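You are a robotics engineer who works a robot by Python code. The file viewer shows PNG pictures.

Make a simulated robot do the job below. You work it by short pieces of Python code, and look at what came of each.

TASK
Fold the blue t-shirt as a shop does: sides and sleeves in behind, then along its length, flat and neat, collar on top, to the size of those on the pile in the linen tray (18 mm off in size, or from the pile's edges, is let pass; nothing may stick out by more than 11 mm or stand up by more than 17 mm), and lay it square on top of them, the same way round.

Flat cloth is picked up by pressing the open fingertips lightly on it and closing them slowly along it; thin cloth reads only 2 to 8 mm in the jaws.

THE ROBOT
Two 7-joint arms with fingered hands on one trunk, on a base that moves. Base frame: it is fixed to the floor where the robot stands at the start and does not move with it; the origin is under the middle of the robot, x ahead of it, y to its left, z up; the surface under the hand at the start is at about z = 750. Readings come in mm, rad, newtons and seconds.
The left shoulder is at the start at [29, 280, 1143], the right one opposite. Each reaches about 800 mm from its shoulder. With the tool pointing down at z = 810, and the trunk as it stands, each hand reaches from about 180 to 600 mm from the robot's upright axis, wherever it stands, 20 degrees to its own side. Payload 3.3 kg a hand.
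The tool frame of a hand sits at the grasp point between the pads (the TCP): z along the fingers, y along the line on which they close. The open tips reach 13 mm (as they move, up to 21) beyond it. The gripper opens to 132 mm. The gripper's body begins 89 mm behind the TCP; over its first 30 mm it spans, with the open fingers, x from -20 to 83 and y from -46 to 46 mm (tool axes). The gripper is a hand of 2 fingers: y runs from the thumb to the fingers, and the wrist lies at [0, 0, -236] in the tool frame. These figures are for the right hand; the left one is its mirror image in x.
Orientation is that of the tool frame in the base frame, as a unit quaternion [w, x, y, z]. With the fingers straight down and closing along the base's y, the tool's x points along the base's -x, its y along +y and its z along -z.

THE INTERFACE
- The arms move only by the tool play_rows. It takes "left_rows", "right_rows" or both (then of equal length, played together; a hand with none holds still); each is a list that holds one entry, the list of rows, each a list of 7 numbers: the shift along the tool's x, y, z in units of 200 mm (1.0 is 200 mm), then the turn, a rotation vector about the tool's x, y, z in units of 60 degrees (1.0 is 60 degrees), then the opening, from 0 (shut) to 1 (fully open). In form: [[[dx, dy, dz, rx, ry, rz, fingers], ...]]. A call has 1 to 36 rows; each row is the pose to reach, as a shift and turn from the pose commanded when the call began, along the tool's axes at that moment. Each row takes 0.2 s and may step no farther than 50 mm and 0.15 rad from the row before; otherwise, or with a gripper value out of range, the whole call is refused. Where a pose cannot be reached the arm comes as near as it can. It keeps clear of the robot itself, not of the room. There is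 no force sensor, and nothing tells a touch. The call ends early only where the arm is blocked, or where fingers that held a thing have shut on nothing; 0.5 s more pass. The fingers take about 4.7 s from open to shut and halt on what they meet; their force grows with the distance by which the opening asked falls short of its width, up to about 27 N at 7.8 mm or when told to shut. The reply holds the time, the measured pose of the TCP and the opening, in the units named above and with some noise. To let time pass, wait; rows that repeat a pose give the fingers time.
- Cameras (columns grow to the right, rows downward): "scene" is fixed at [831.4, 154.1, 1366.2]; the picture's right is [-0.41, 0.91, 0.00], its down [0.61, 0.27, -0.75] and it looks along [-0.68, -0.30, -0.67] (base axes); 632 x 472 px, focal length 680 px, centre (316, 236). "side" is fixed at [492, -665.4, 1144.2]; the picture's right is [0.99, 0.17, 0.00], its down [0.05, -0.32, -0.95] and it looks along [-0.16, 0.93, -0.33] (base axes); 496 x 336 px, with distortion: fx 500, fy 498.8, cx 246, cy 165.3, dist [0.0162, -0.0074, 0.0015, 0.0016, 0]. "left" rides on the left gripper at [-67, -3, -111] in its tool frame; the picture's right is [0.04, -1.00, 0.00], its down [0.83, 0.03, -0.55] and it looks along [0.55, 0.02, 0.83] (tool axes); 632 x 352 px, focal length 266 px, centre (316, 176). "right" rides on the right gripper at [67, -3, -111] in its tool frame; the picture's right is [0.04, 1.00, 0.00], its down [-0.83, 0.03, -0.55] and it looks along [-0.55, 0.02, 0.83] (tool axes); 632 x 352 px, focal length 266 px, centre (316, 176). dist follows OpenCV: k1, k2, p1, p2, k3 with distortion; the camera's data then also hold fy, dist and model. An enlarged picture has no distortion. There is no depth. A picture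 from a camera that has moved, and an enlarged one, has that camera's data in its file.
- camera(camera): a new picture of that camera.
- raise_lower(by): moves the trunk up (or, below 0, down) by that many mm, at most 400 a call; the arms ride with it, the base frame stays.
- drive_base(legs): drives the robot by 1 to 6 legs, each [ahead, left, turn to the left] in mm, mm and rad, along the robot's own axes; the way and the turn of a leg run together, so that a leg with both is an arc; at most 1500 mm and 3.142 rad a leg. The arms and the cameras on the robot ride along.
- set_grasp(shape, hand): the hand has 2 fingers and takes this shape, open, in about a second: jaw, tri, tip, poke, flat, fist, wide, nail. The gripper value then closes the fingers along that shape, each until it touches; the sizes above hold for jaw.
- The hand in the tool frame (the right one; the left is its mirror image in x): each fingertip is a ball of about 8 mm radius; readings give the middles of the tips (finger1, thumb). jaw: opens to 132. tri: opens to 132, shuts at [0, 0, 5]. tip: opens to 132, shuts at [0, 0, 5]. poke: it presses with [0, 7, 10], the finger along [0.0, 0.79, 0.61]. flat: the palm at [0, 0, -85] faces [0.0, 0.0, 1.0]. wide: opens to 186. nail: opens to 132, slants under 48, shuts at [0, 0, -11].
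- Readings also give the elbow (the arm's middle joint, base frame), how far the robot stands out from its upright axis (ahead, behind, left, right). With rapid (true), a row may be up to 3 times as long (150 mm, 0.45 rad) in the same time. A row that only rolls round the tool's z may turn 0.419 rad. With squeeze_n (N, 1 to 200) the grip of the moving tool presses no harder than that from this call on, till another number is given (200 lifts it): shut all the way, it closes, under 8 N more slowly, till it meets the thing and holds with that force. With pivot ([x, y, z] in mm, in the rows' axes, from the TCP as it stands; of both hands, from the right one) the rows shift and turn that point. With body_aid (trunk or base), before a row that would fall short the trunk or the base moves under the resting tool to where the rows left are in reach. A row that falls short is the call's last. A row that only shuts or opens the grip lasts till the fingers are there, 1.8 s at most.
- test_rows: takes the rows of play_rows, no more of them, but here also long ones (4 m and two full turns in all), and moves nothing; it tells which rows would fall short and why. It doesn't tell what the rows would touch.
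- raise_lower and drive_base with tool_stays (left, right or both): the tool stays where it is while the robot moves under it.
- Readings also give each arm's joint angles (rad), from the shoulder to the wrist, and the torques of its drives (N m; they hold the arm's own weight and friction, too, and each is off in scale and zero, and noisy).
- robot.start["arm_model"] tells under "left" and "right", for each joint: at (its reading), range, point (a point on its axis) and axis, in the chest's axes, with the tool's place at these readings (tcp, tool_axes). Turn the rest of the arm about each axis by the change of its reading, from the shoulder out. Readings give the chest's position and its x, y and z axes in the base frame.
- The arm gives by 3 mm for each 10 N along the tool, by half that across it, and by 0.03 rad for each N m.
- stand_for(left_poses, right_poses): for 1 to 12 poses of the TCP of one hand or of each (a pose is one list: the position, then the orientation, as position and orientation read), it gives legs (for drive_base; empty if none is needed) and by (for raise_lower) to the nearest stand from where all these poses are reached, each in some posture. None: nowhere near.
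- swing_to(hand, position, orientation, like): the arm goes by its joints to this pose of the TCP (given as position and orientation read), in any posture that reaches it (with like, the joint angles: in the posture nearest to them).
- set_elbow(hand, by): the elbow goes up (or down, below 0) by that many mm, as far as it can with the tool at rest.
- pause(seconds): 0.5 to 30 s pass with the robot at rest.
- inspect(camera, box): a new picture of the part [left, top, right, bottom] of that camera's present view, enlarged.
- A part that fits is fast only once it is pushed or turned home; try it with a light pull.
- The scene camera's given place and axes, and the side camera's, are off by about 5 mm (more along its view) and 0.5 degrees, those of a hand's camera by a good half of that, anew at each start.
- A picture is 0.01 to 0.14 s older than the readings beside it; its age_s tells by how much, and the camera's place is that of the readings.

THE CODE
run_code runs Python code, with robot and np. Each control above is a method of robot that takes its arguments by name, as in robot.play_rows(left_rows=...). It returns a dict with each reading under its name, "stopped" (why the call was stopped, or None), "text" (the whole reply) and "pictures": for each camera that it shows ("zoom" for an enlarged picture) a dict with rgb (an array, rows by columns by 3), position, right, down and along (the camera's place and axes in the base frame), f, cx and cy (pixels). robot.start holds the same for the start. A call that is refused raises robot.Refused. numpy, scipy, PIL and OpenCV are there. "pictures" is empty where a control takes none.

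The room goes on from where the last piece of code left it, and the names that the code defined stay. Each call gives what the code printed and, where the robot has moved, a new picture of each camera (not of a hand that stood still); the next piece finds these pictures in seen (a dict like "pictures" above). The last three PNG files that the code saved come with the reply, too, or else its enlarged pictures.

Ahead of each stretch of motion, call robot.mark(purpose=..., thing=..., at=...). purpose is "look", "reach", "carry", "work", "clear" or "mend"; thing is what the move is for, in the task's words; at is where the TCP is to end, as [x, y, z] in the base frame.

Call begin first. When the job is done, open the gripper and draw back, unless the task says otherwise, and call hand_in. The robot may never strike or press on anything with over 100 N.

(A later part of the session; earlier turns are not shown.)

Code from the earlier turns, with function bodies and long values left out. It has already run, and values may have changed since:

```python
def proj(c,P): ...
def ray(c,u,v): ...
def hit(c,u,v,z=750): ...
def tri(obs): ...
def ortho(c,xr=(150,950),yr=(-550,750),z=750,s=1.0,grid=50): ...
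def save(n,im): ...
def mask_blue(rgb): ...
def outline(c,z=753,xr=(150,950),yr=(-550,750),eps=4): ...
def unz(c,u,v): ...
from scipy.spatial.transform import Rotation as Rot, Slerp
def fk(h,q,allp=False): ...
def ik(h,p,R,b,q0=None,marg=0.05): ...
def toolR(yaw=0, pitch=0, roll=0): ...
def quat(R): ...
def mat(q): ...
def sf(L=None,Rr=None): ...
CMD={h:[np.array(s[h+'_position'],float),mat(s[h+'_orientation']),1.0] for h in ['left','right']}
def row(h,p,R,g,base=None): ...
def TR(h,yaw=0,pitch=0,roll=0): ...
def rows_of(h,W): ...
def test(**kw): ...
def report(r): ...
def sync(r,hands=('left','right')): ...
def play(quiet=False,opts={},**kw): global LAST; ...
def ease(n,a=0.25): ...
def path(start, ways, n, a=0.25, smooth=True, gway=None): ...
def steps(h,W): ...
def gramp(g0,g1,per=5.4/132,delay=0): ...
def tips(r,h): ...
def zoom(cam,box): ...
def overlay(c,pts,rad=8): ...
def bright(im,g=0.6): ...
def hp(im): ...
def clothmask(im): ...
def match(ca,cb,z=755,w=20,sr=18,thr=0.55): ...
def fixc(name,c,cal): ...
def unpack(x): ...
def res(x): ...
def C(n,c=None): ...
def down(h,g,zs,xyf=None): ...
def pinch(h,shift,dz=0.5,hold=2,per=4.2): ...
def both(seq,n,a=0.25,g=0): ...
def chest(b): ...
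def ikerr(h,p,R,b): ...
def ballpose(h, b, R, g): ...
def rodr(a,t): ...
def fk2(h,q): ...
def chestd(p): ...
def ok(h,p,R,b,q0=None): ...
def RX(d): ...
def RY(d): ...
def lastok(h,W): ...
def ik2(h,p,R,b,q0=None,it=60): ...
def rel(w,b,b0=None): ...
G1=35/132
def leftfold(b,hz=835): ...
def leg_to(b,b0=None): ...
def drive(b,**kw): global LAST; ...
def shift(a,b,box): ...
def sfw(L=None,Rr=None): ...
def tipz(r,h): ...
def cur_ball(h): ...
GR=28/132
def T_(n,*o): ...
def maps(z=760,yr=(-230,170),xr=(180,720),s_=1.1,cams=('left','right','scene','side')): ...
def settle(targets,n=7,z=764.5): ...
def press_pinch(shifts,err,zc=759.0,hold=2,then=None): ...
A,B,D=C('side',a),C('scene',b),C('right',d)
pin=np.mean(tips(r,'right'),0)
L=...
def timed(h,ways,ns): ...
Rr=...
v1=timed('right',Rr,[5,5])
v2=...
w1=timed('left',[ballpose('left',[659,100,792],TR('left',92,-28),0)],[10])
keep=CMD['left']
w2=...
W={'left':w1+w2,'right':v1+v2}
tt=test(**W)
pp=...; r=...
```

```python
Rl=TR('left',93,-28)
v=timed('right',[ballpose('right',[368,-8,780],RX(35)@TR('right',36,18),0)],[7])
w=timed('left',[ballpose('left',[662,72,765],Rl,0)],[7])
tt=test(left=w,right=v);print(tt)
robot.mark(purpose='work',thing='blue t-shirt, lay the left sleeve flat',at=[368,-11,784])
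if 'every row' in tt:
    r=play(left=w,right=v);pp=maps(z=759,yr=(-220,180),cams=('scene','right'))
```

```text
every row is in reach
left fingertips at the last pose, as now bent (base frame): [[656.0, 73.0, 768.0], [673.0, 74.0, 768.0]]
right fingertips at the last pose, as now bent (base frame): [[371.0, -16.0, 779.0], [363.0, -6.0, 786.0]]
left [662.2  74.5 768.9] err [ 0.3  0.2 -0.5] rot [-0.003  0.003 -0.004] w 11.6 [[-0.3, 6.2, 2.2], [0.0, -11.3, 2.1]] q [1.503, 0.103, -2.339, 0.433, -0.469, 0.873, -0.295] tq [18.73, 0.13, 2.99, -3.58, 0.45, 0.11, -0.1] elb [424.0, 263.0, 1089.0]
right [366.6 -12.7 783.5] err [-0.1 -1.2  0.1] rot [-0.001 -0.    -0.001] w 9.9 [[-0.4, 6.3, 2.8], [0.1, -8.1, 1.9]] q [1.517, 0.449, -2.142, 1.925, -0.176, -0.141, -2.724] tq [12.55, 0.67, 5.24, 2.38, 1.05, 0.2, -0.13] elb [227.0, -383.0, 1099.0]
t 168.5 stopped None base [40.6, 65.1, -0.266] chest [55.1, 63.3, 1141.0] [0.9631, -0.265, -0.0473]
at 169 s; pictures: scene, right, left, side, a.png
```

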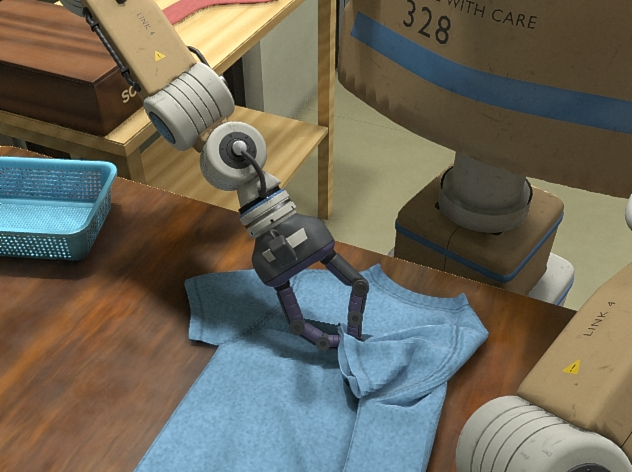

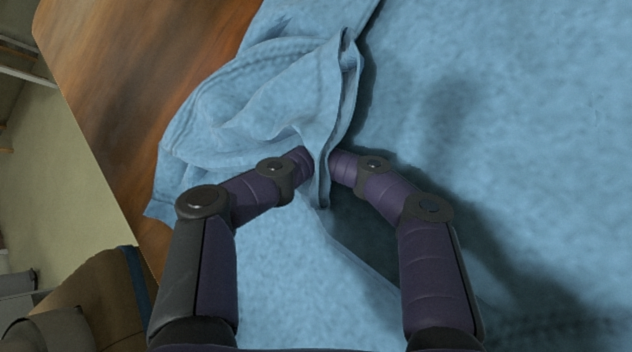

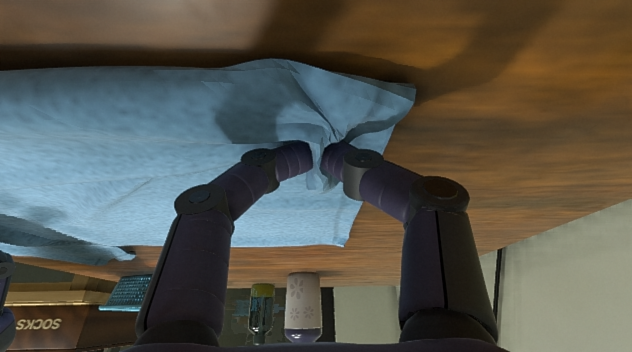

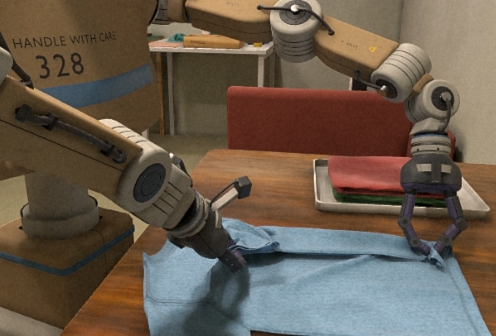

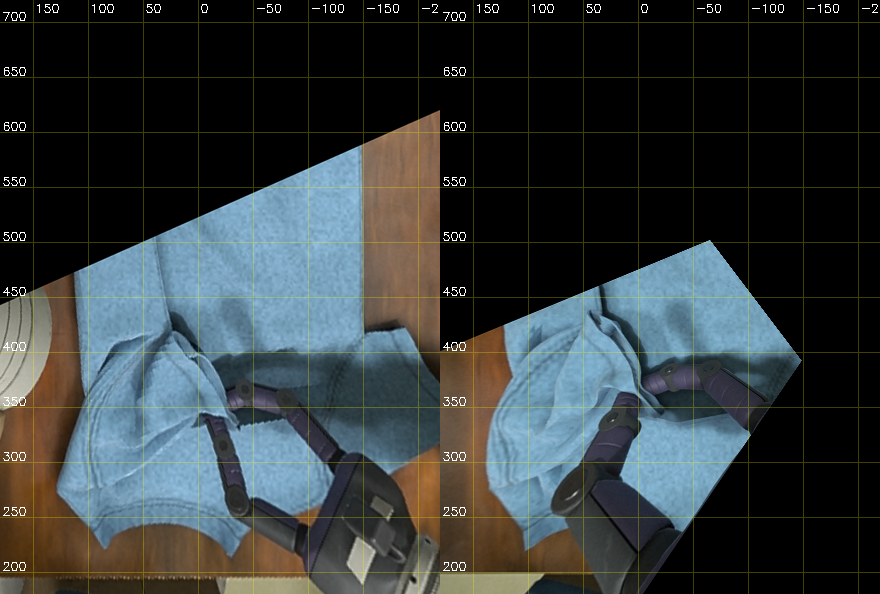

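```python
p,R,_=CMD['left'];w=[]
for i in range(1,9):
    g=i*4.4;w.append((p+[min(g/2,17)*0.75,0,-0.5],R,g/132))
w+=path(w[-1],[(w[-1][0]+[-3,4,30],R,G1),ballpose('left',[560,105,850],TR('left',85,-15),G1)],10,a=0.3)
p,R,_=CMD['right'];v=[(p+[0,-1.5*i,0],R,i*5.4/132) for i in range(1,5)]
v+=path(v[-1],[(p+[-8,-25,30],R,GR),ballpose('right',[330,10,870],TR('right',40,32),GR)],14,a=0.3,gway=gramp(v[-1][2],GR))
tt=test(left=w,right=v);print(tt,steps('right',v),steps('left',w))
robot.mark(purpose='clear',thing='blue t-shirt',at=[560,106,855])
if 'every row' in tt:
    r=play(left=w,right=v);pp=maps(z=759,yr=(-220,180))
```

```text
left hand would fall short: row 8 (row 8: joint 3 at its end (1 is at the shoulder); short by 3.0 mm and 0.0 rad; another posture of the arm reaches the last pose; with body_aid the robot looks for a place from which the rows are in reach)
left fingertips at the last pose, as now bent (base frame): [[554.0, 106.0, 853.0], [571.0, 105.0, 853.0]]
right fingertips at the last pose, as now bent (base frame): [[333.0, 3.0, 872.0], [324.0, 14.0, 872.0]] [13.803  0.062] [26.553  0.047]
at 169 s; pictures: scene, side
```

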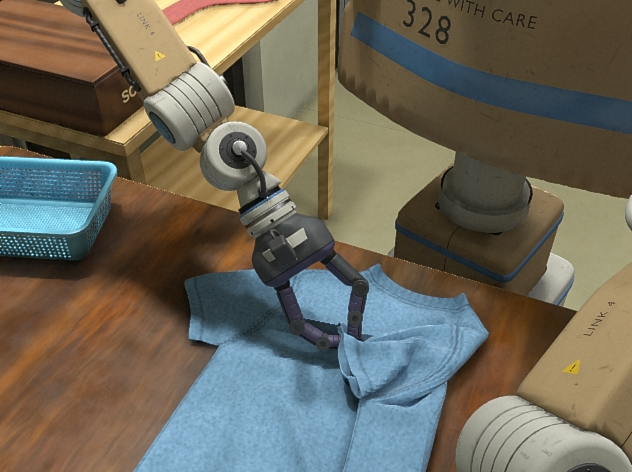

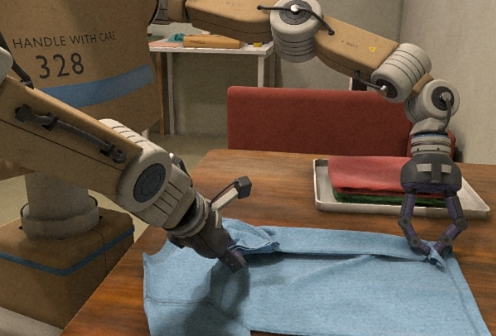

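```python
p,R,_=CMD['left'];w=[];bp=cur_ball('left')
for i in range(1,9):
    g=i*4.4;w.append(ballpose('left',bp+[min(g/2,17)*0.7,0,-0.5],TR('left',93+i,-28),g/132))
w+=path(w[-1],[(w[-1][0]+[-4,4,30],w[-1][1],G1),ballpose('left',[560,105,850],TR('left',85,-15),G1)],10,a=0.3)
tt=test(left=w,right=v);print(tt,steps('right',v),steps('left',w))
if 'every row' in tt:
    r=play(left=w,right=v);pp=maps(z=759,yr=(-220,180))
```

```text
every row is in reach
left fingertips at the last pose, as now bent (base frame): [[554.0, 106.0, 853.0], [571.0, 105.0, 853.0]]
right fingertips at the last pose, as now bent (base frame): [[333.0, 3.0, 872.0], [324.0, 14.0, 872.0]] [13.803  0.062] [25.905  0.064]
left [559.1 105.8 854.2] err [-1.  -0.5 -0.6] rot [-0.001  0.001  0.   ] w 35.0 [[0.2, 24.9, 5.3], [-0.6, -26.4, 5.3]] q [1.911, 0.372, -2.128, 1.382, -0.913, 0.44, -0.283] tq [16.86, 0.17, 6.88, -1.45, 0.19, 0.03, -0.07] elb [428.0, 338.0, 1210.0]
right [328.    7.8 874.4] err [ 0.  -0.5  0.2] rot [-0.002  0.004 -0.002] w 27.5 [[0.0, 22.6, 5.2], [-0.4, -22.8, 5.0]] q [2.079, -0.04, -2.004, 2.3, -0.775, -0.463, -1.88] tq [10.17, 2.77, 4.23, 0.03, 0.07, -0.44, -0.09] elb [260.0, -245.0, 1262.0]
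t 173.8 stopped None base [40.6, 65.1, -0.266] chest [54.7, 64.2, 1141.9] [0.9631, -0.265, -0.0466]
at 174 s; pictures: scene, right, left, side, a.png, b.png
```

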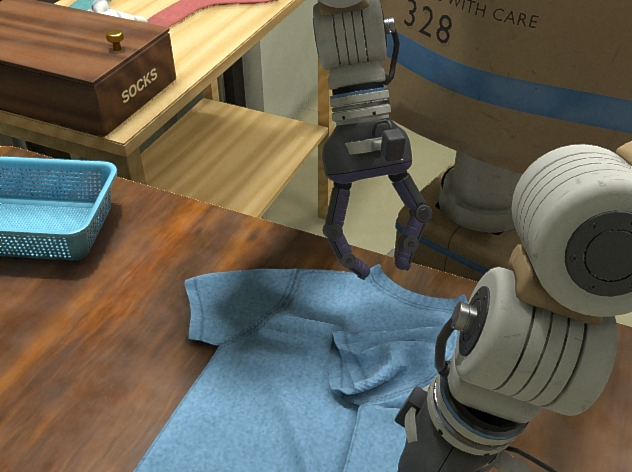

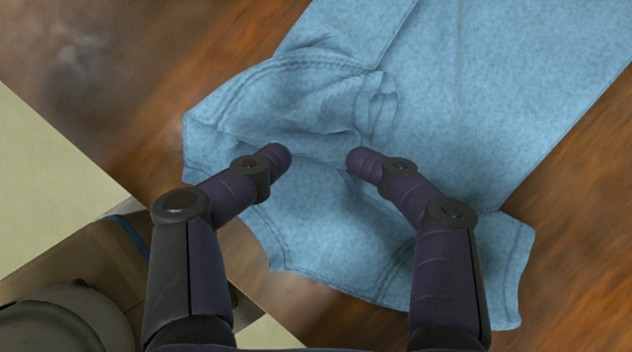

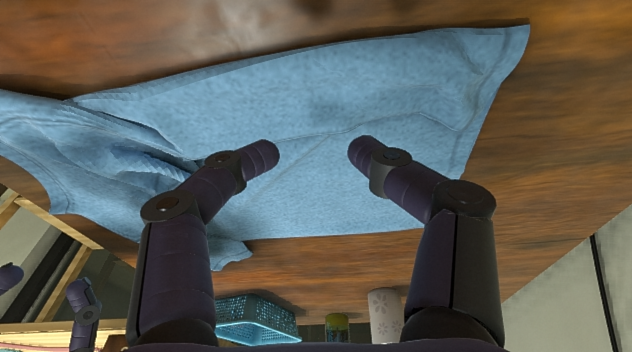

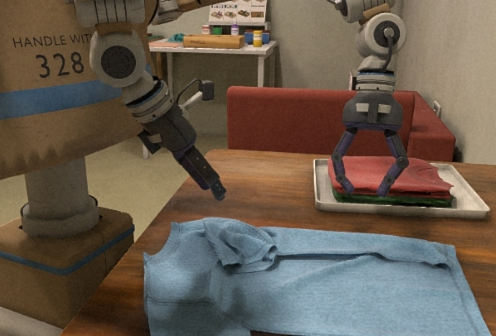

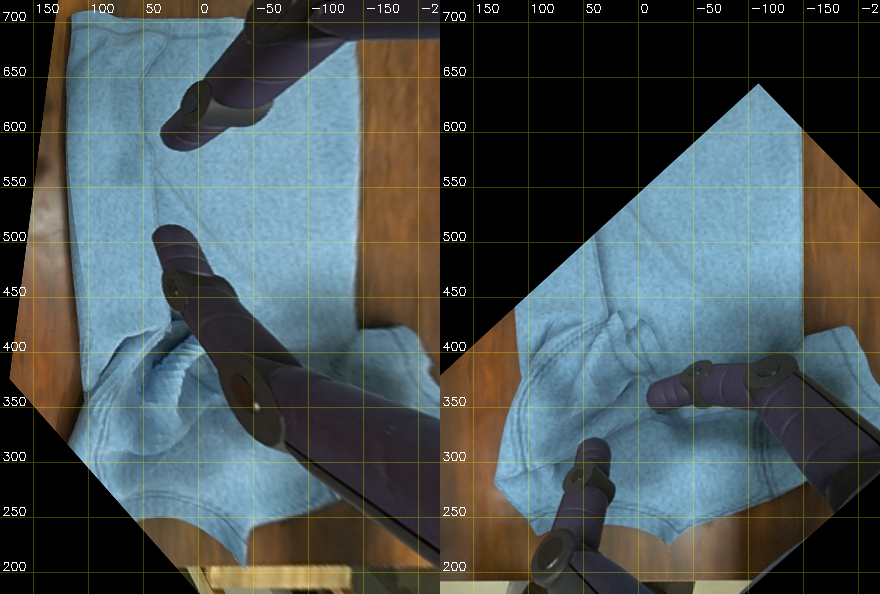

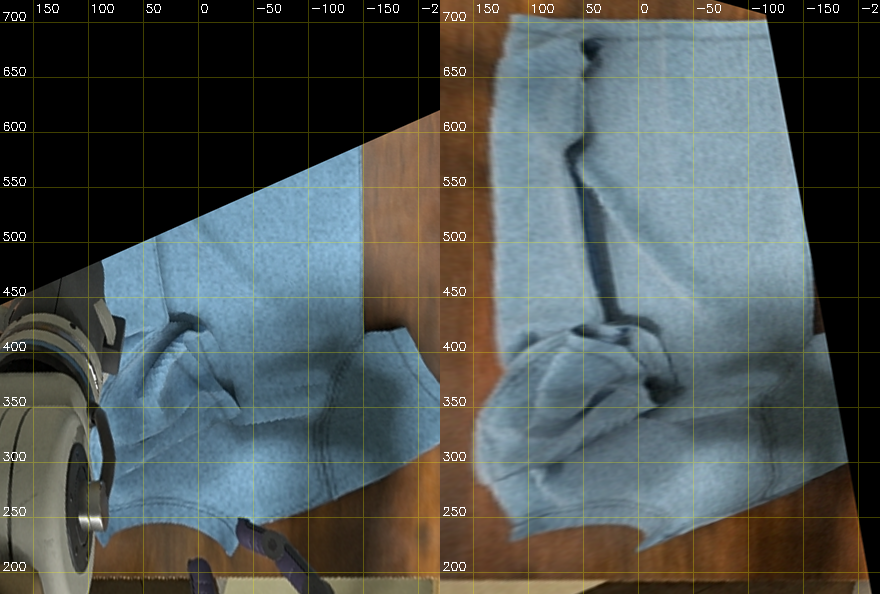

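```python
a=zoom('side',[160,200,300,293]);b=zoom('right',[160,20,430,200]);d=zoom('left',[0,70,220,200])
A,B,D=C('side',a),C('right',b),C('left',d)
save('a.png',a['rgb']);save('b.png',b['rgb']);save('c.png',d['rgb'])
```

```text
at 174 s; pictures: a.png, b.png, c.png
```

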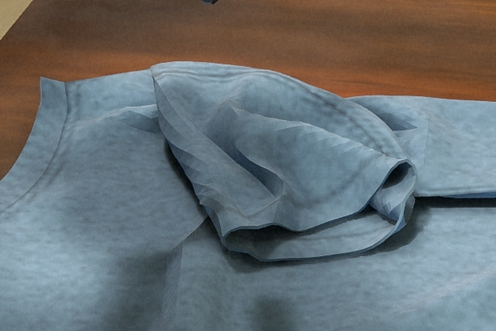

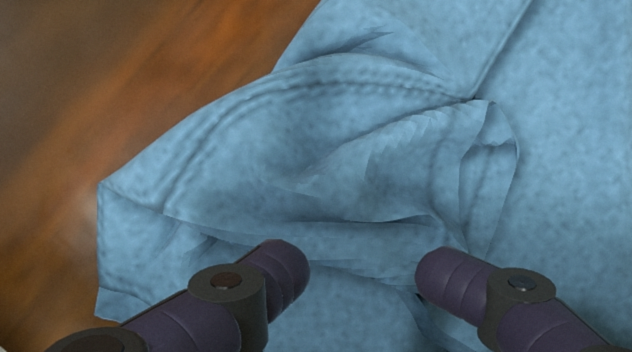

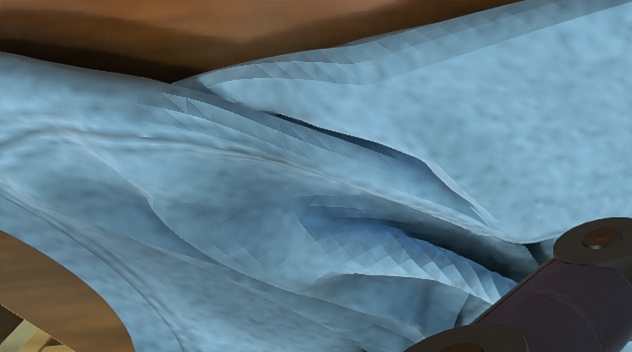

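```python
GPn=73/132;GSk=98/132
Rp=TR('left',95,-20)
w=path(CMD['left'],[ballpose('left',[495,64,790],Rp,GPn),ballpose('left',[492,61,765],Rp,GPn)],11,a=0.3,gway=gramp(G1,GPn))+[ballpose('left',[492,61,762],Rp,GPn)]
Rk=TR('right',25,18)
v=path(CMD['right'],[ballpose('right',[332,40,815],Rk,GSk),ballpose('right',[331,41,785],Rk,GSk)],14,a=0.3,gway=gramp(GR,GSk))
v+=[ballpose('right',[331-d,41-d*.5,z],Rk,GSk) for d,z in [(0,776),(1,769),(3,765),(5,764)]]
for f in ease(8,0.25): v.append(ballpose('right',[326-25*f,38.5-19*f,764],TR('right',25+4*f,18),GSk))
w+=[w[-1]]*(len(v)-len(w))
tt=test(left=w,right=v);print(tt,steps('right',v),steps('left',w))
robot.mark(purpose='work',thing='blue t-shirt, smooth the left sleeve',at=[300,19,769])
if 'every row' in tt:
    r=play(left=w,right=v);pp=maps(z=759,yr=(-220,180))
```

```text
every row is in reach
left fingertips at the last pose, as now bent (base frame): [[467.0, 59.0, 762.0], [517.0, 63.0, 762.0]]
right fingertips at the last pose, as now bent (base frame): [[312.0, -1.0, 764.0], [290.0, 39.0, 764.0]] [11.332  0.046] [17.883  0.032]
left [491.3  62.2 767.4] err [-0.6 -0.5  0.7] rot [-0.001  0.003 -0.003] w 73.4 [[-0.2, 45.1, 5.2], [0.9, -44.4, 5.1]] q [1.669, 0.401, -2.039, 1.641, -0.773, 0.012, 0.021] tq [15.36, 0.25, 6.16, -0.24, 0.13, 0.08, -0.12] elb [436.0, 343.0, 1144.0]
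right [299.5  17.9 768.4] err [-0.1 -0.9 -0.4] rot [ 0.    -0.001 -0.003] w 99.3 [[0.4, 57.0, 6.2], [0.5, -57.9, 5.4]] q [1.641, -0.222, -1.95, 1.995, -1.155, -0.443, -1.74] tq [10.37, 0.14, 5.07, 0.94, -0.1, -0.18, -0.09] elb [287.0, -198.0, 1138.0]
t 179.9 stopped None base [40.6, 65.1, -0.266] chest [54.5, 64.6, 1141.3] [0.9631, -0.265, -0.0465]
at 180 s; pictures: scene, right, left, side, a.png, b.png
```

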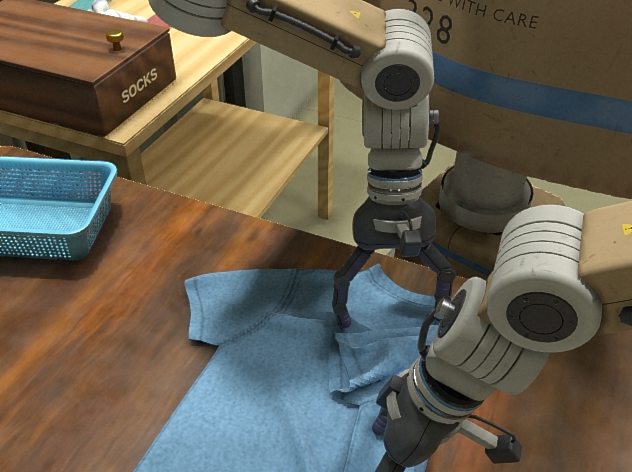

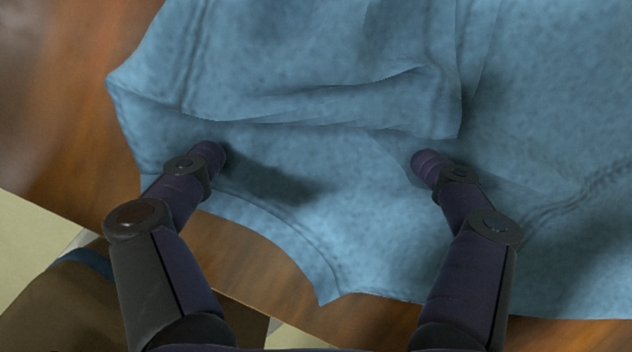

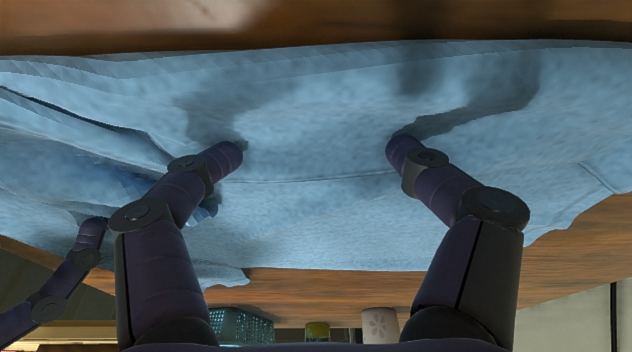

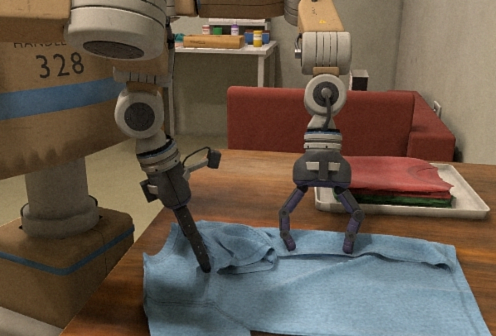

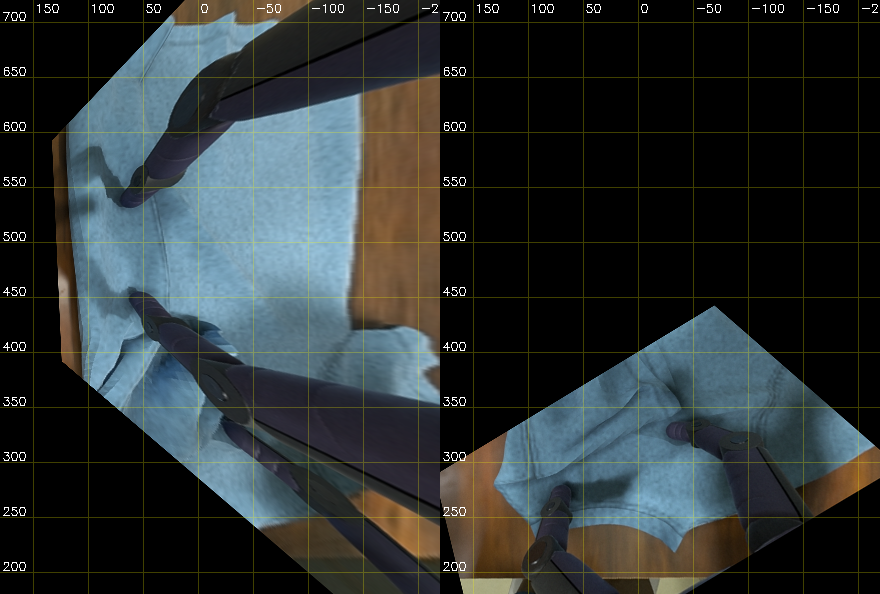

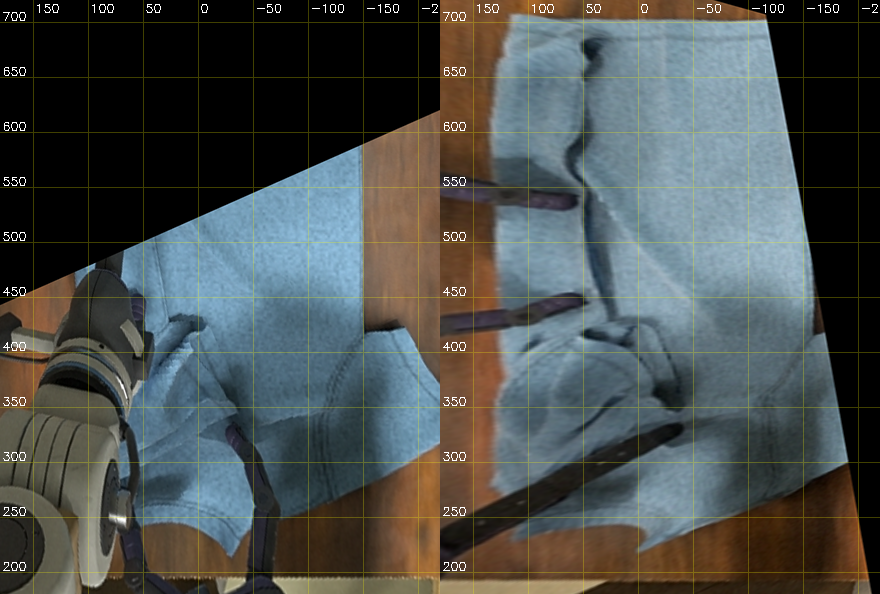

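```python
a=zoom('side',[160,200,300,293]);b=zoom('right',[90,0,490,222]);d=zoom('scene',[310,290,450,420])
A,B,D=C('side',a),C('right',b),C('scene',d)
save('a.png',a['rgb']);save('b.png',b['rgb']);save('c.png',d['rgb'])
for z in (762,768,774): print(z,[tuple(np.round(hit(pp['right'],u,v,z))[:2]) for u,v in [(105,78),(185,112),(215,122),(330,127),(455,138)]])
```

```text
762 [(np.float64(282.0), np.float64(130.0)), (np.float64(287.0), np.float64(90.0)), (np.float64(290.0), np.float64(74.0)), (np.float64(319.0), np.float64(22.0)), (np.float64(348.0), np.float64(-37.0))]
768 [(np.float64(283.0), np.float64(126.0)), (np.float64(288.0), np.float64(87.0)), (np.float64(292.0), np.float64(73.0)), (np.float64(319.0), np.float64(23.0)), (np.float64(347.0), np.float64(-34.0))]
774 [(np.float64(285.0), np.float64(122.0)), (np.float64(290.0), np.float64(85.0)), (np.float64(293.0), np.float64(71.0)), (np.float64(319.0), np.float64(23.0)), (np.float64(346.0), np.float64(-31.0))]
at 180 s; pictures: a.png, b.png, c.png
```

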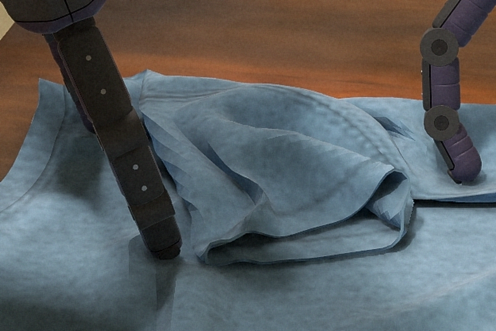

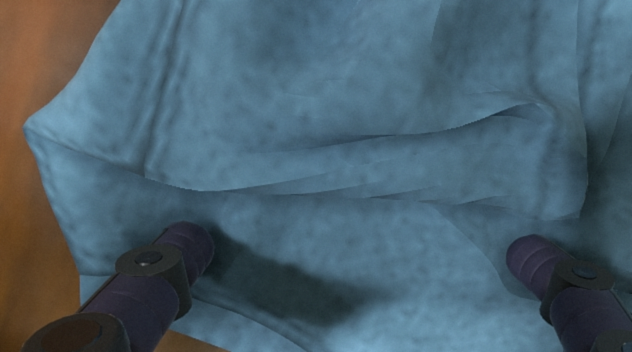

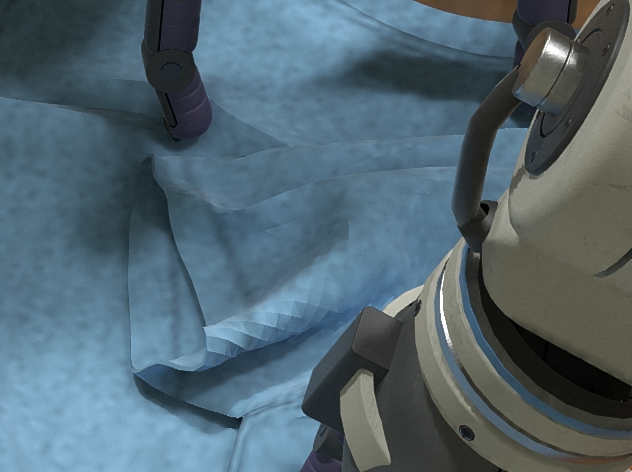

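```python
Rk=TR('right',26,18)
v=path(CMD['right'],[ballpose('right',[306,23,790],Rk,GSk),ballpose('right',[334,41,797],Rk,GSk),ballpose('right',[337,42,770],Rk,GSk)],11,a=0.25)
v+=[ballpose('right',[337,42,z],Rk,GSk) for z in (764,761.6,761.6)]
for f in ease(9,0.25): v.append(ballpose('right',[337-30*f,42-16*f,761.6],TR('right',26+4*f,18),GSk))
tt=test(right=v);print(tt,steps('right',v))
robot.mark(purpose='work',thing='blue t-shirt, smooth the left sleeve',at=[306,25,767])
if 'every row' in tt:
    r=play(right=v);pp=maps(z=759,yr=(-220,180),cams=('right','side'))
    a=zoom('side',[140,200,300,306]);save('b.png',a['rgb'])
```

```text
every row is in reach
right fingertips at the last pose, as now bent (base frame): [[336.0, -24.0, 761.0], [278.0, 75.0, 761.0]] [13.971  0.019]
left [491.3  62.2 767.5] err [-0.6 -0.5  0.8] rot [-0.001  0.004 -0.002] w 73.1 [[-0.2, 45.1, 5.2], [0.1, -44.2, 5.4]] q [1.669, 0.401, -2.039, 1.641, -0.773, 0.014, 0.023] tq [14.92, -0.11, 5.89, -1.08, 0.15, -0.06, -0.24] elb [436.0, 343.0, 1144.0]
right [305.8  24.  767.2] err [ 0.1 -1.2  0.8] rot [-0.    -0.004  0.003] w 98.3 [[0.4, 56.6, 5.6], [0.0, -58.4, 3.6]] q [1.639, -0.232, -1.953, 1.958, -1.136, -0.436, -1.792] tq [9.33, 1.03, 4.26, 1.5, -0.1, 0.35, 0.0] elb [287.0, -195.0, 1138.0]
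t 185.0 stopped None base [40.6, 65.1, -0.266] chest [54.5, 64.7, 1141.3] [0.9631, -0.265, -0.0465]
at 185 s; pictures: scene, right, side, a.png, b.png
```

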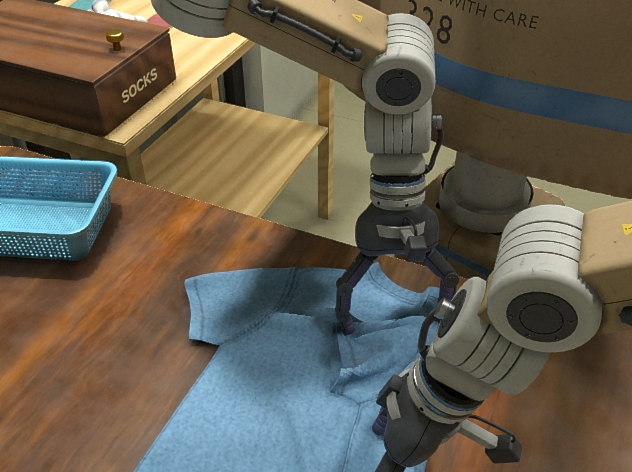

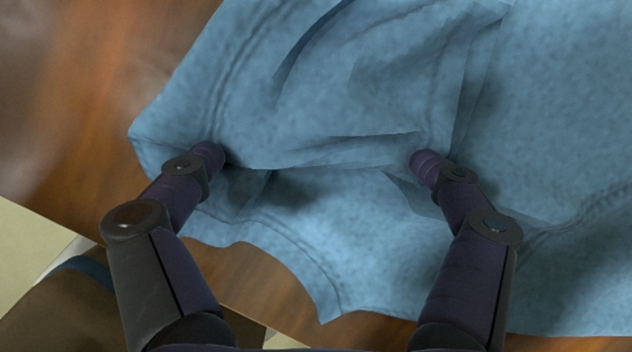

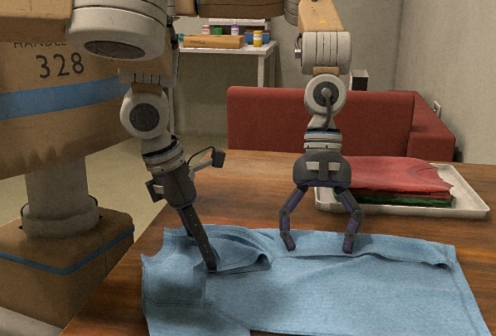

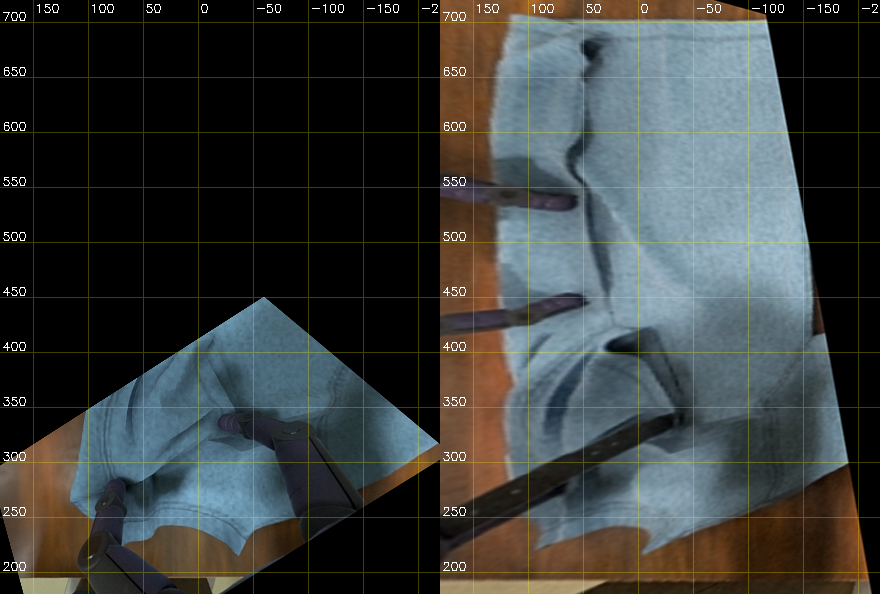

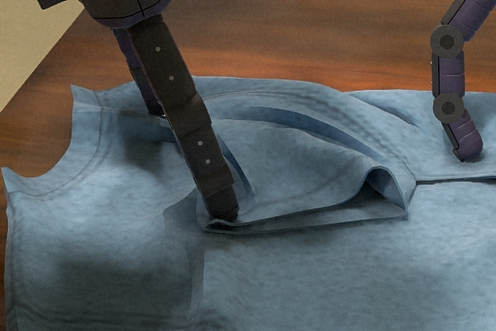

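```python
cs=C('scene')
print('side table leg foot',np.round(hit(cs,326,218,0)),'shelf corner',[np.round(hit(cs,329,128,z)) for z in (150,250,350)],'top corner',[np.round(hit(cs,128,143,z)) for z in (700,750,800)])
print('right edge',[tuple(np.round(hit(cs,u,v,754))[:2]) for u,v in [(218,346),(180,404),(137,468)]],'sleeve',[tuple(np.round(hit(cs,u,v,754))[:2]) for u,v in [(185,280),(191,339),(298,268),(377,265)]])
for yc in (-100,-200,-300):
    print(yc,sfw([([400,yc+70,815],TR('left',0,0))],[([400,yc-70,815],TR('right',0,0))]), sfw(None,[([640,yc,765],TR('right',-90,-15))]))
def rightfold(hz=835):
    Rh=TR('right',-97,-26);Rs=TR('left',-58,42)
    Rr=[ballpose('right',[664,-141,hz],Rh,G1),ballpose('right',[664,-141,760],Rh,G1),ballpose('right',[652,-141,760],Rh,0),
       ballpose('right',[664,-88,808],RX(20)@RY(-10)@TR('right',-90,0),0),ballpose('right',[666,-55,785],RX(14)@RY(-20)@TR('right',-90,0),0),ballpose('right',[668,-15,766],TR('right',-115,-30),0)]
    L=[ballpose('left',[360,-218,hz],Rs,G1),ballpose('left',[360,-218,760],Rs,G1),ballpose('left',[360,-218,760],Rs,0),
        ballpose('left',[362,-85,890],TR('left',-52,41),0),ballpose('left',[365,30,795],RX(-15)@TR('left',-42,36),0),ballpose('left',[335,60,765],TR('left',-25,18),0)]
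    return L,Rr
for b in [(40,-110,np.radians(15)),(40,-125,np.radians(15)),(40,-95,np.radians(15))]:
    L,Rr=rightfold();L=[rel(w,b) for w in L];Rr=[rel(w,b) for w in Rr]
    pl,pr=CMD['left'],CMD['right']
    WL=path(pl,[(pl[0]+[0,5,60],pl[1],GPn),(np.array([400,90,880.]),TR('left',10,10),G1),L[0]],28,a=0.2,gway=gramp(GPn,G1,delay=3))
    WR=path(pr,[(pr[0]+[0,-8,50],pr[1],GSk),(np.array([400,-200,880.]),TR('right',-45,0),G1),Rr[0]],28,a=0.2,gway=gramp(GSk,G1,delay=3))
    print(b,np.round(L[0][0]),np.round(Rr[0][0]),steps('left',WL),steps('right',WR),test(left=WL+L[1:],right=WR+Rr[1:]))
```

```text
side table leg foot [-681. -484.    0.] shelf corner [array([-946., -589.,  150.]), array([-800., -528.,  250.]), array([-655., -467.,  350.])] top corner [array([  44., -559.,  700.]), array([ 102., -505.,  750.]), array([ 161., -452.,  800.])]
right edge [(np.float64(415.0), np.float64(-154.0)), (np.float64(501.0), np.float64(-151.0)), (np.float64(582.0), np.float64(-149.0))] sleeve [(np.float64(338.0), np.float64(-247.0)), (np.float64(419.0), np.float64(-188.0)), (np.float64(260.0), np.float64(-124.0)), (np.float64(213.0), np.float64(-32.0))]
-100 (array([41., 65.]), -15, 0.0) (array([21., -7.]), 45, 0.0)
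-200 (array([  1., -80.]), -15, -100.0) (array([21., -7.]), 45, 0.0)
-300 (array([ -19., -152.]), -15, -100.0) (array([21., -7.]), 45, -100.0)
(40, -110, np.float64(0.2617993877991494)) [ 263. -186.  839.] [ 563. -278.  839.] [36.404  0.157] [30.132  0.133] every row is in reach
left fingertips at the last pose, as now bent (base frame): [[418.0, 89.0, 765.0], [344.0, 38.0, 765.0]]
right fingertips at the last pose, as now bent (base frame): [[599.0, -124.0, 765.0], [664.0, -218.0, 766.0]]
(40, -125, np.float64(0.2617993877991494)) [ 270. -173.  839.] [ 570. -265.  839.] [34.661  0.157] [30.351  0.133] right hand would fall short: row 33 (row 33: joint 3 at its end (1 is at the shoulder); short by 12.0 mm and 0.14 rad; the last pose is in reach with the trunk moved by -50.0 mm; with body_aid the robot looks for a place from which the rows are in reach)
left fingertips at the last pose, as now bent (base frame): [[425.0, 102.0, 765.0], [352.0, 51.0, 765.0]]
right fingertips at the last pose, as now bent (base frame): [[607.0, -111.0, 765.0], [671.0, -205.0, 766.0]]
(40, -95, np.float64(0.2617993877991494)) [ 255. -199.  839.] [ 555. -291.  839.] [38.152  0.157] [29.932  0.133] every row is in reach
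left fingertips at the last pose, as now bent (base frame): [[410.0, 76.0, 765.0], [337.0, 25.0, 764.0]]
right fingertips at the last pose, as now bent (base frame): [[592.0, -137.0, 765.0], [656.0, -231.0, 766.0]]
at 185 s; pictures: scene, side
```

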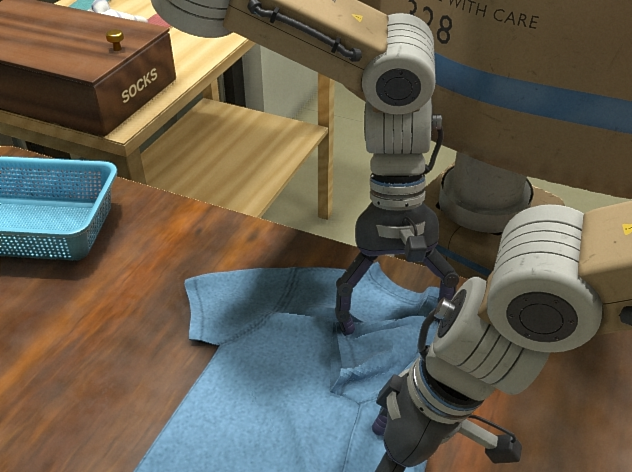

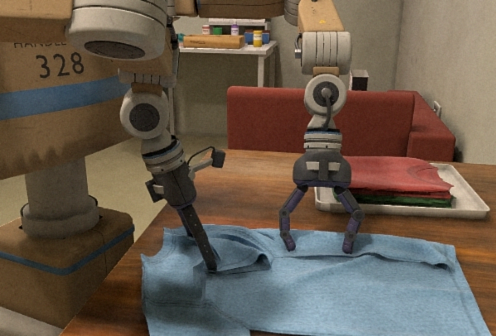

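```python
bR=(38,-108,np.radians(15))
L,Rr=rightfold();L=[rel(w,bR) for w in L];Rr=[rel(w,bR) for w in Rr]
pl,pr=CMD['left'],CMD['right']
WL=path(pl,[(pl[0]+[0,5,60],pl[1],GPn),(np.array([400,90,880.]),TR('left',10,10),G1),L[0]],31,a=0.2,gway=gramp(GPn,G1,delay=5))
WR=path(pr,[(pr[0]+[0,-4,50],pr[1],GSk),(np.array([400,-200,880.]),TR('right',-45,0),G1),Rr[0]],31,a=0.2,gway=gramp(GSk,G1,delay=5))
tt=test(left=WL,right=WR);print(tt,steps('left',WL),steps('right',WR))
robot.mark(purpose='reach',thing='blue t-shirt, right sleeve and hem corner',at=[664,-143,840])
if 'every row' in tt:
    r=play(left=WL,right=WR)
    if not r['stopped']: r=drive(bR);pp=maps(z=756,yr=(-270,150))
```

```text
every row is in reach
left fingertips at the last pose, as now bent (base frame): [[308.0, -191.0, 834.0], [219.0, -194.0, 834.0]]
right fingertips at the last pose, as now bent (base frame): [[520.0, -246.0, 834.0], [611.0, -315.0, 835.0]] [33.429  0.142] [28.654  0.12 ]
left [ 262.5 -188.7  837.8] err [-0.8  0.1 -0.9] rot [-0.    -0.002  0.   ] w 34.3 [[0.0, 25.7, 5.1], [0.1, -26.2, 5.0]] q [1.702, -0.281, -1.957, 1.765, -0.576, -0.476, -2.529] tq [12.19, 0.89, 7.29, -0.49, 0.59, -0.22, -0.14] elb [378.0, 155.0, 1155.0]
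right [ 563.2 -282.1  839.7] err [-0.3 -1.7  0.2] rot [ 0.001  0.004 -0.002] w 34.3 [[-0.6, 25.2, 5.0], [0.1, -25.9, 5.1]] q [1.632, 0.133, -2.039, 0.4, -1.007, 0.756, -0.665] tq [16.86, 0.8, 2.09, -0.98, 0.29, 0.25, -0.12] elb [273.0, -302.0, 1135.0]
t 192.3 stopped None base [40.6, 65.1, -0.266] chest [54.4, 61.9, 1141.6] [0.9631, -0.2649, -0.047]
left [ 357.7 -218.8  838. ] err [0. 0. 0.] rot [0. 0. 0.] w 34.3 [[0.0, 25.7, 5.1], [0.1, -26.2, 5.0]] q [1.573, -0.23, -1.836, 1.756, -0.7, -0.524, -2.635] tq [12.12, -0.46, 7.58, 0.09, 0.61, -0.2, -0.1] elb [287.0, 149.0, 1123.0]
right [ 663.9 -149.   840.2] err [0. 0. 0.] rot [0. 0. 0.] w 34.3 [[-0.6, 25.2, 5.0], [0.1, -25.9, 5.1]] q [1.635, 0.133, -2.033, 0.401, -1.012, 0.75, -0.667] tq [16.82, 0.83, 2.47, -1.14, 0.36, 0.25, -0.15] elb [423.0, -312.0, 1135.0]
t 195.1 stopped None base [34.1, -107.0, 0.253] chest [52.0, -106.4, 1141.3] [0.9665, 0.2521, -0.0472]
at 195 s; pictures: scene, right, left, side, a.png, b.png
```

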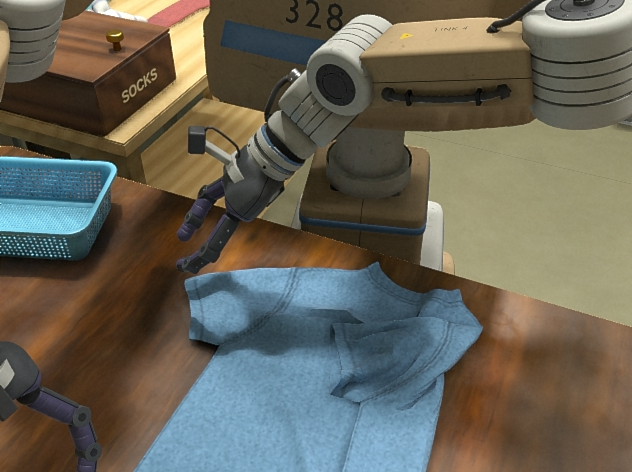

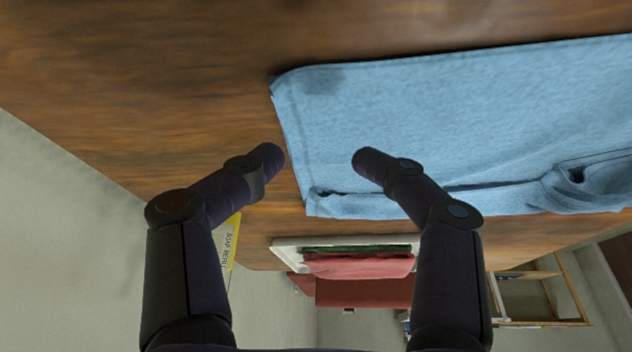

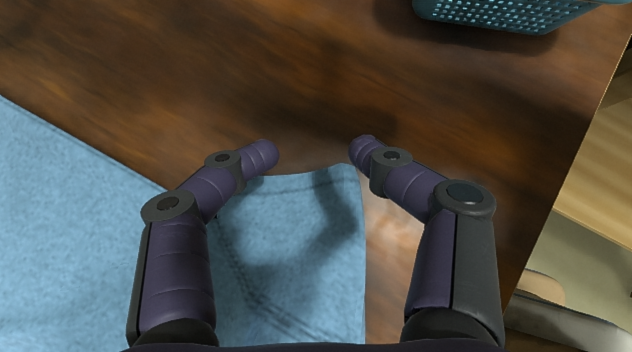

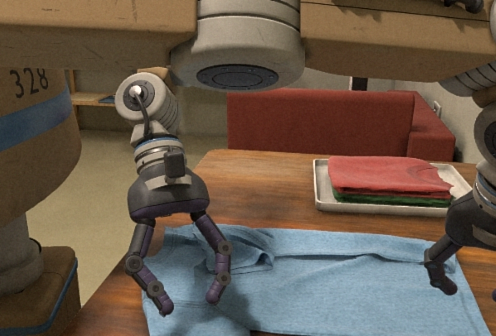

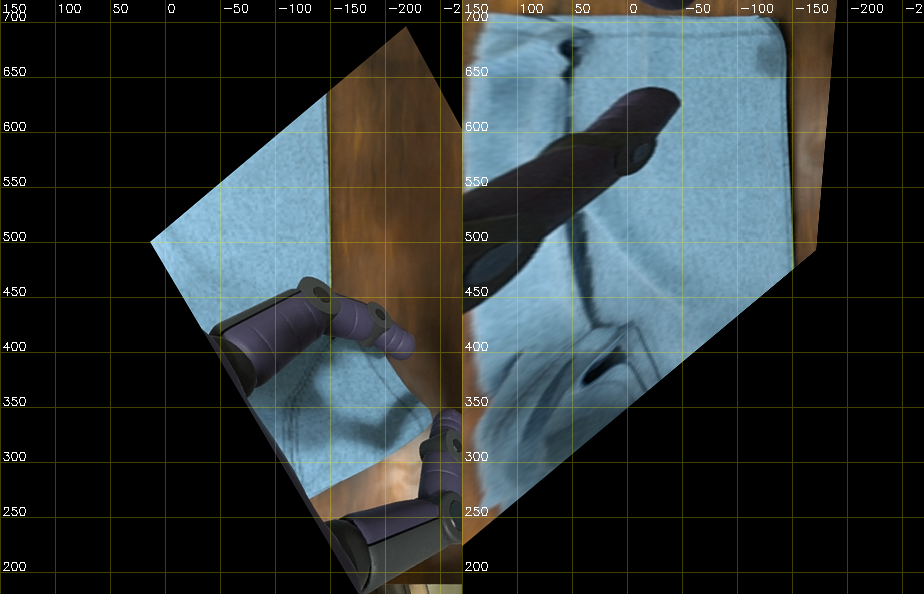

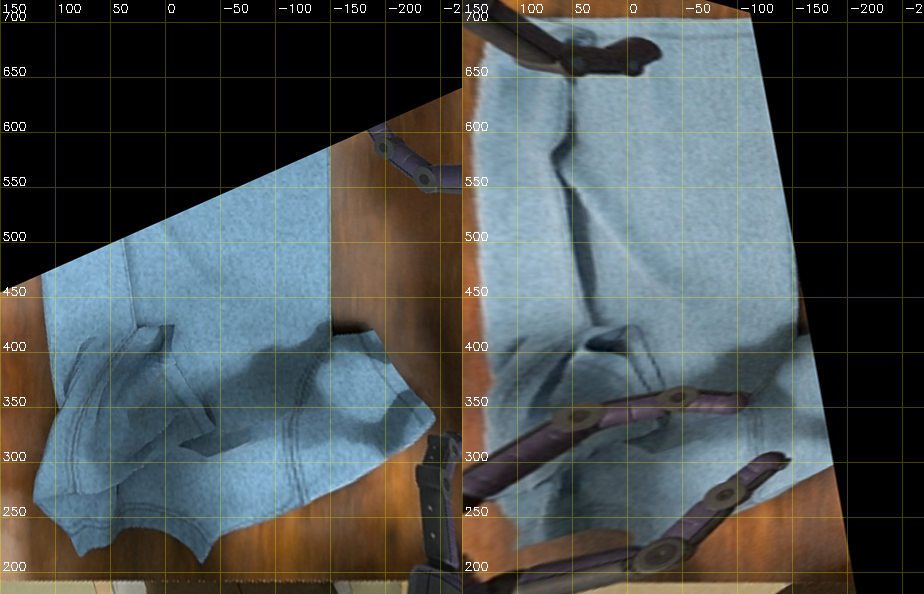

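```python
cr=pp['right'];cl=pp['left']
print([tuple(np.round(hit(cr,u,v,753))[:2]) for u,v in [(270,86),(282,74),(305,66),(350,62),(400,59),(500,49),(275,105)]],[tuple(np.round(hit(cl,u,v,755))[:2]) for u,v in [(358,168),(340,163),(300,174),(265,175),(364,230)]])
Rh=TR('right',-99,-26);Rs=TR('left',-56,42)
robot.mark(purpose='reach',thing='blue t-shirt, right hem corner and sleeve',at=[660,-138,765])
err=settle({'right':((659,-135),Rh,G1),'left':((355,-222),Rs,G1)});print(err)
r=press_pinch({'right':[-12,0],'left':[0,0]},err,zc=759.2)
a=zoom('left',[190,90,450,235]);b=zoom('right',[190,90,450,235])
```

```text
[(np.float64(705.0), np.float64(-126.0)), (np.float64(694.0), np.float64(-137.0)), (np.float64(676.0), np.float64(-142.0)), (np.float64(645.0), np.float64(-143.0)), (np.float64(611.0), np.float64(-142.0)), (np.float64(547.0), np.float64(-145.0)), (np.float64(706.0), np.float64(-107.0))] [(np.float64(334.0), np.float64(-243.0)), (np.float64(349.0), np.float64(-240.0)), (np.float64(372.0), np.float64(-216.0)), (np.float64(397.0), np.float64(-201.0)), (np.float64(306.0), np.float64(-202.0))]
left [ 353.2 -220.4  767.8] err [ 0.1 -1.2 -0.4] rot [-0.005 -0.001 -0.006] w 34.3 [[0.0, 25.7, 5.1], [0.1, -26.2, 5.0]] q [1.408, -0.257, -2.009, 1.642, -0.499, -0.607, -2.777] tq [11.94, -1.28, 7.06, 1.22, 0.72, -0.09, -0.13] elb [279.0, 141.0, 1074.0]
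right [ 658.4 -138.   769. ] err [-0.3 -0.8  0. ] rot [ 0.001 -0.002  0.001] w 34.3 [[-0.6, 25.2, 5.0], [0.1, -25.9, 5.1]] q [1.48, 0.089, -2.063, 0.342, -0.834, 0.71, -0.579] tq [16.62, 0.78, 2.21, -0.84, 0.25, 0.09, -0.13] elb [415.0, -301.0, 1089.0]
t 196.8 stopped None base [34.1, -106.8, 0.253] chest [51.9, -106.5, 1141.3] [0.9667, 0.2516, -0.0471]
{'right': np.float64(0.0750311002223043), 'left': np.float64(-0.4715068057105327)}
left [ 353.3 -220.   763.4] err [ 0.2 -0.8  0. ] rot [-0.005 -0.001 -0.006] w 10.2 [[-0.2, 6.2, 2.2], [0.3, -8.5, 2.9]] q [1.4, -0.257, -2.021, 1.632, -0.482, -0.604, -2.791] tq [11.54, -1.65, 7.1, 0.7, 0.52, -0.11, -0.09] elb [278.0, 141.0, 1071.0]
right [ 647.2 -138.   764.4] err [ 0.5 -0.8  0.8] rot [ 0.001 -0.002  0.001] w 9.5 [[-0.2, 7.2, 1.6], [-0.3, -10.4, 2.6]] q [1.456, 0.14, -1.808, 0.396, -0.984, 0.503, -0.75] tq [15.31, 0.11, 2.11, 0.15, 0.04, 0.14, -0.09] elb [418.0, -313.0, 1089.0]
t 199.9 stopped None base [34.1, -106.8, 0.253] chest [51.5, -106.6, 1141.4] [0.9667, 0.2516, -0.0467]
at 200 s; pictures: scene, right, left, side, 473_zoom.png, 474_zoom.png
```

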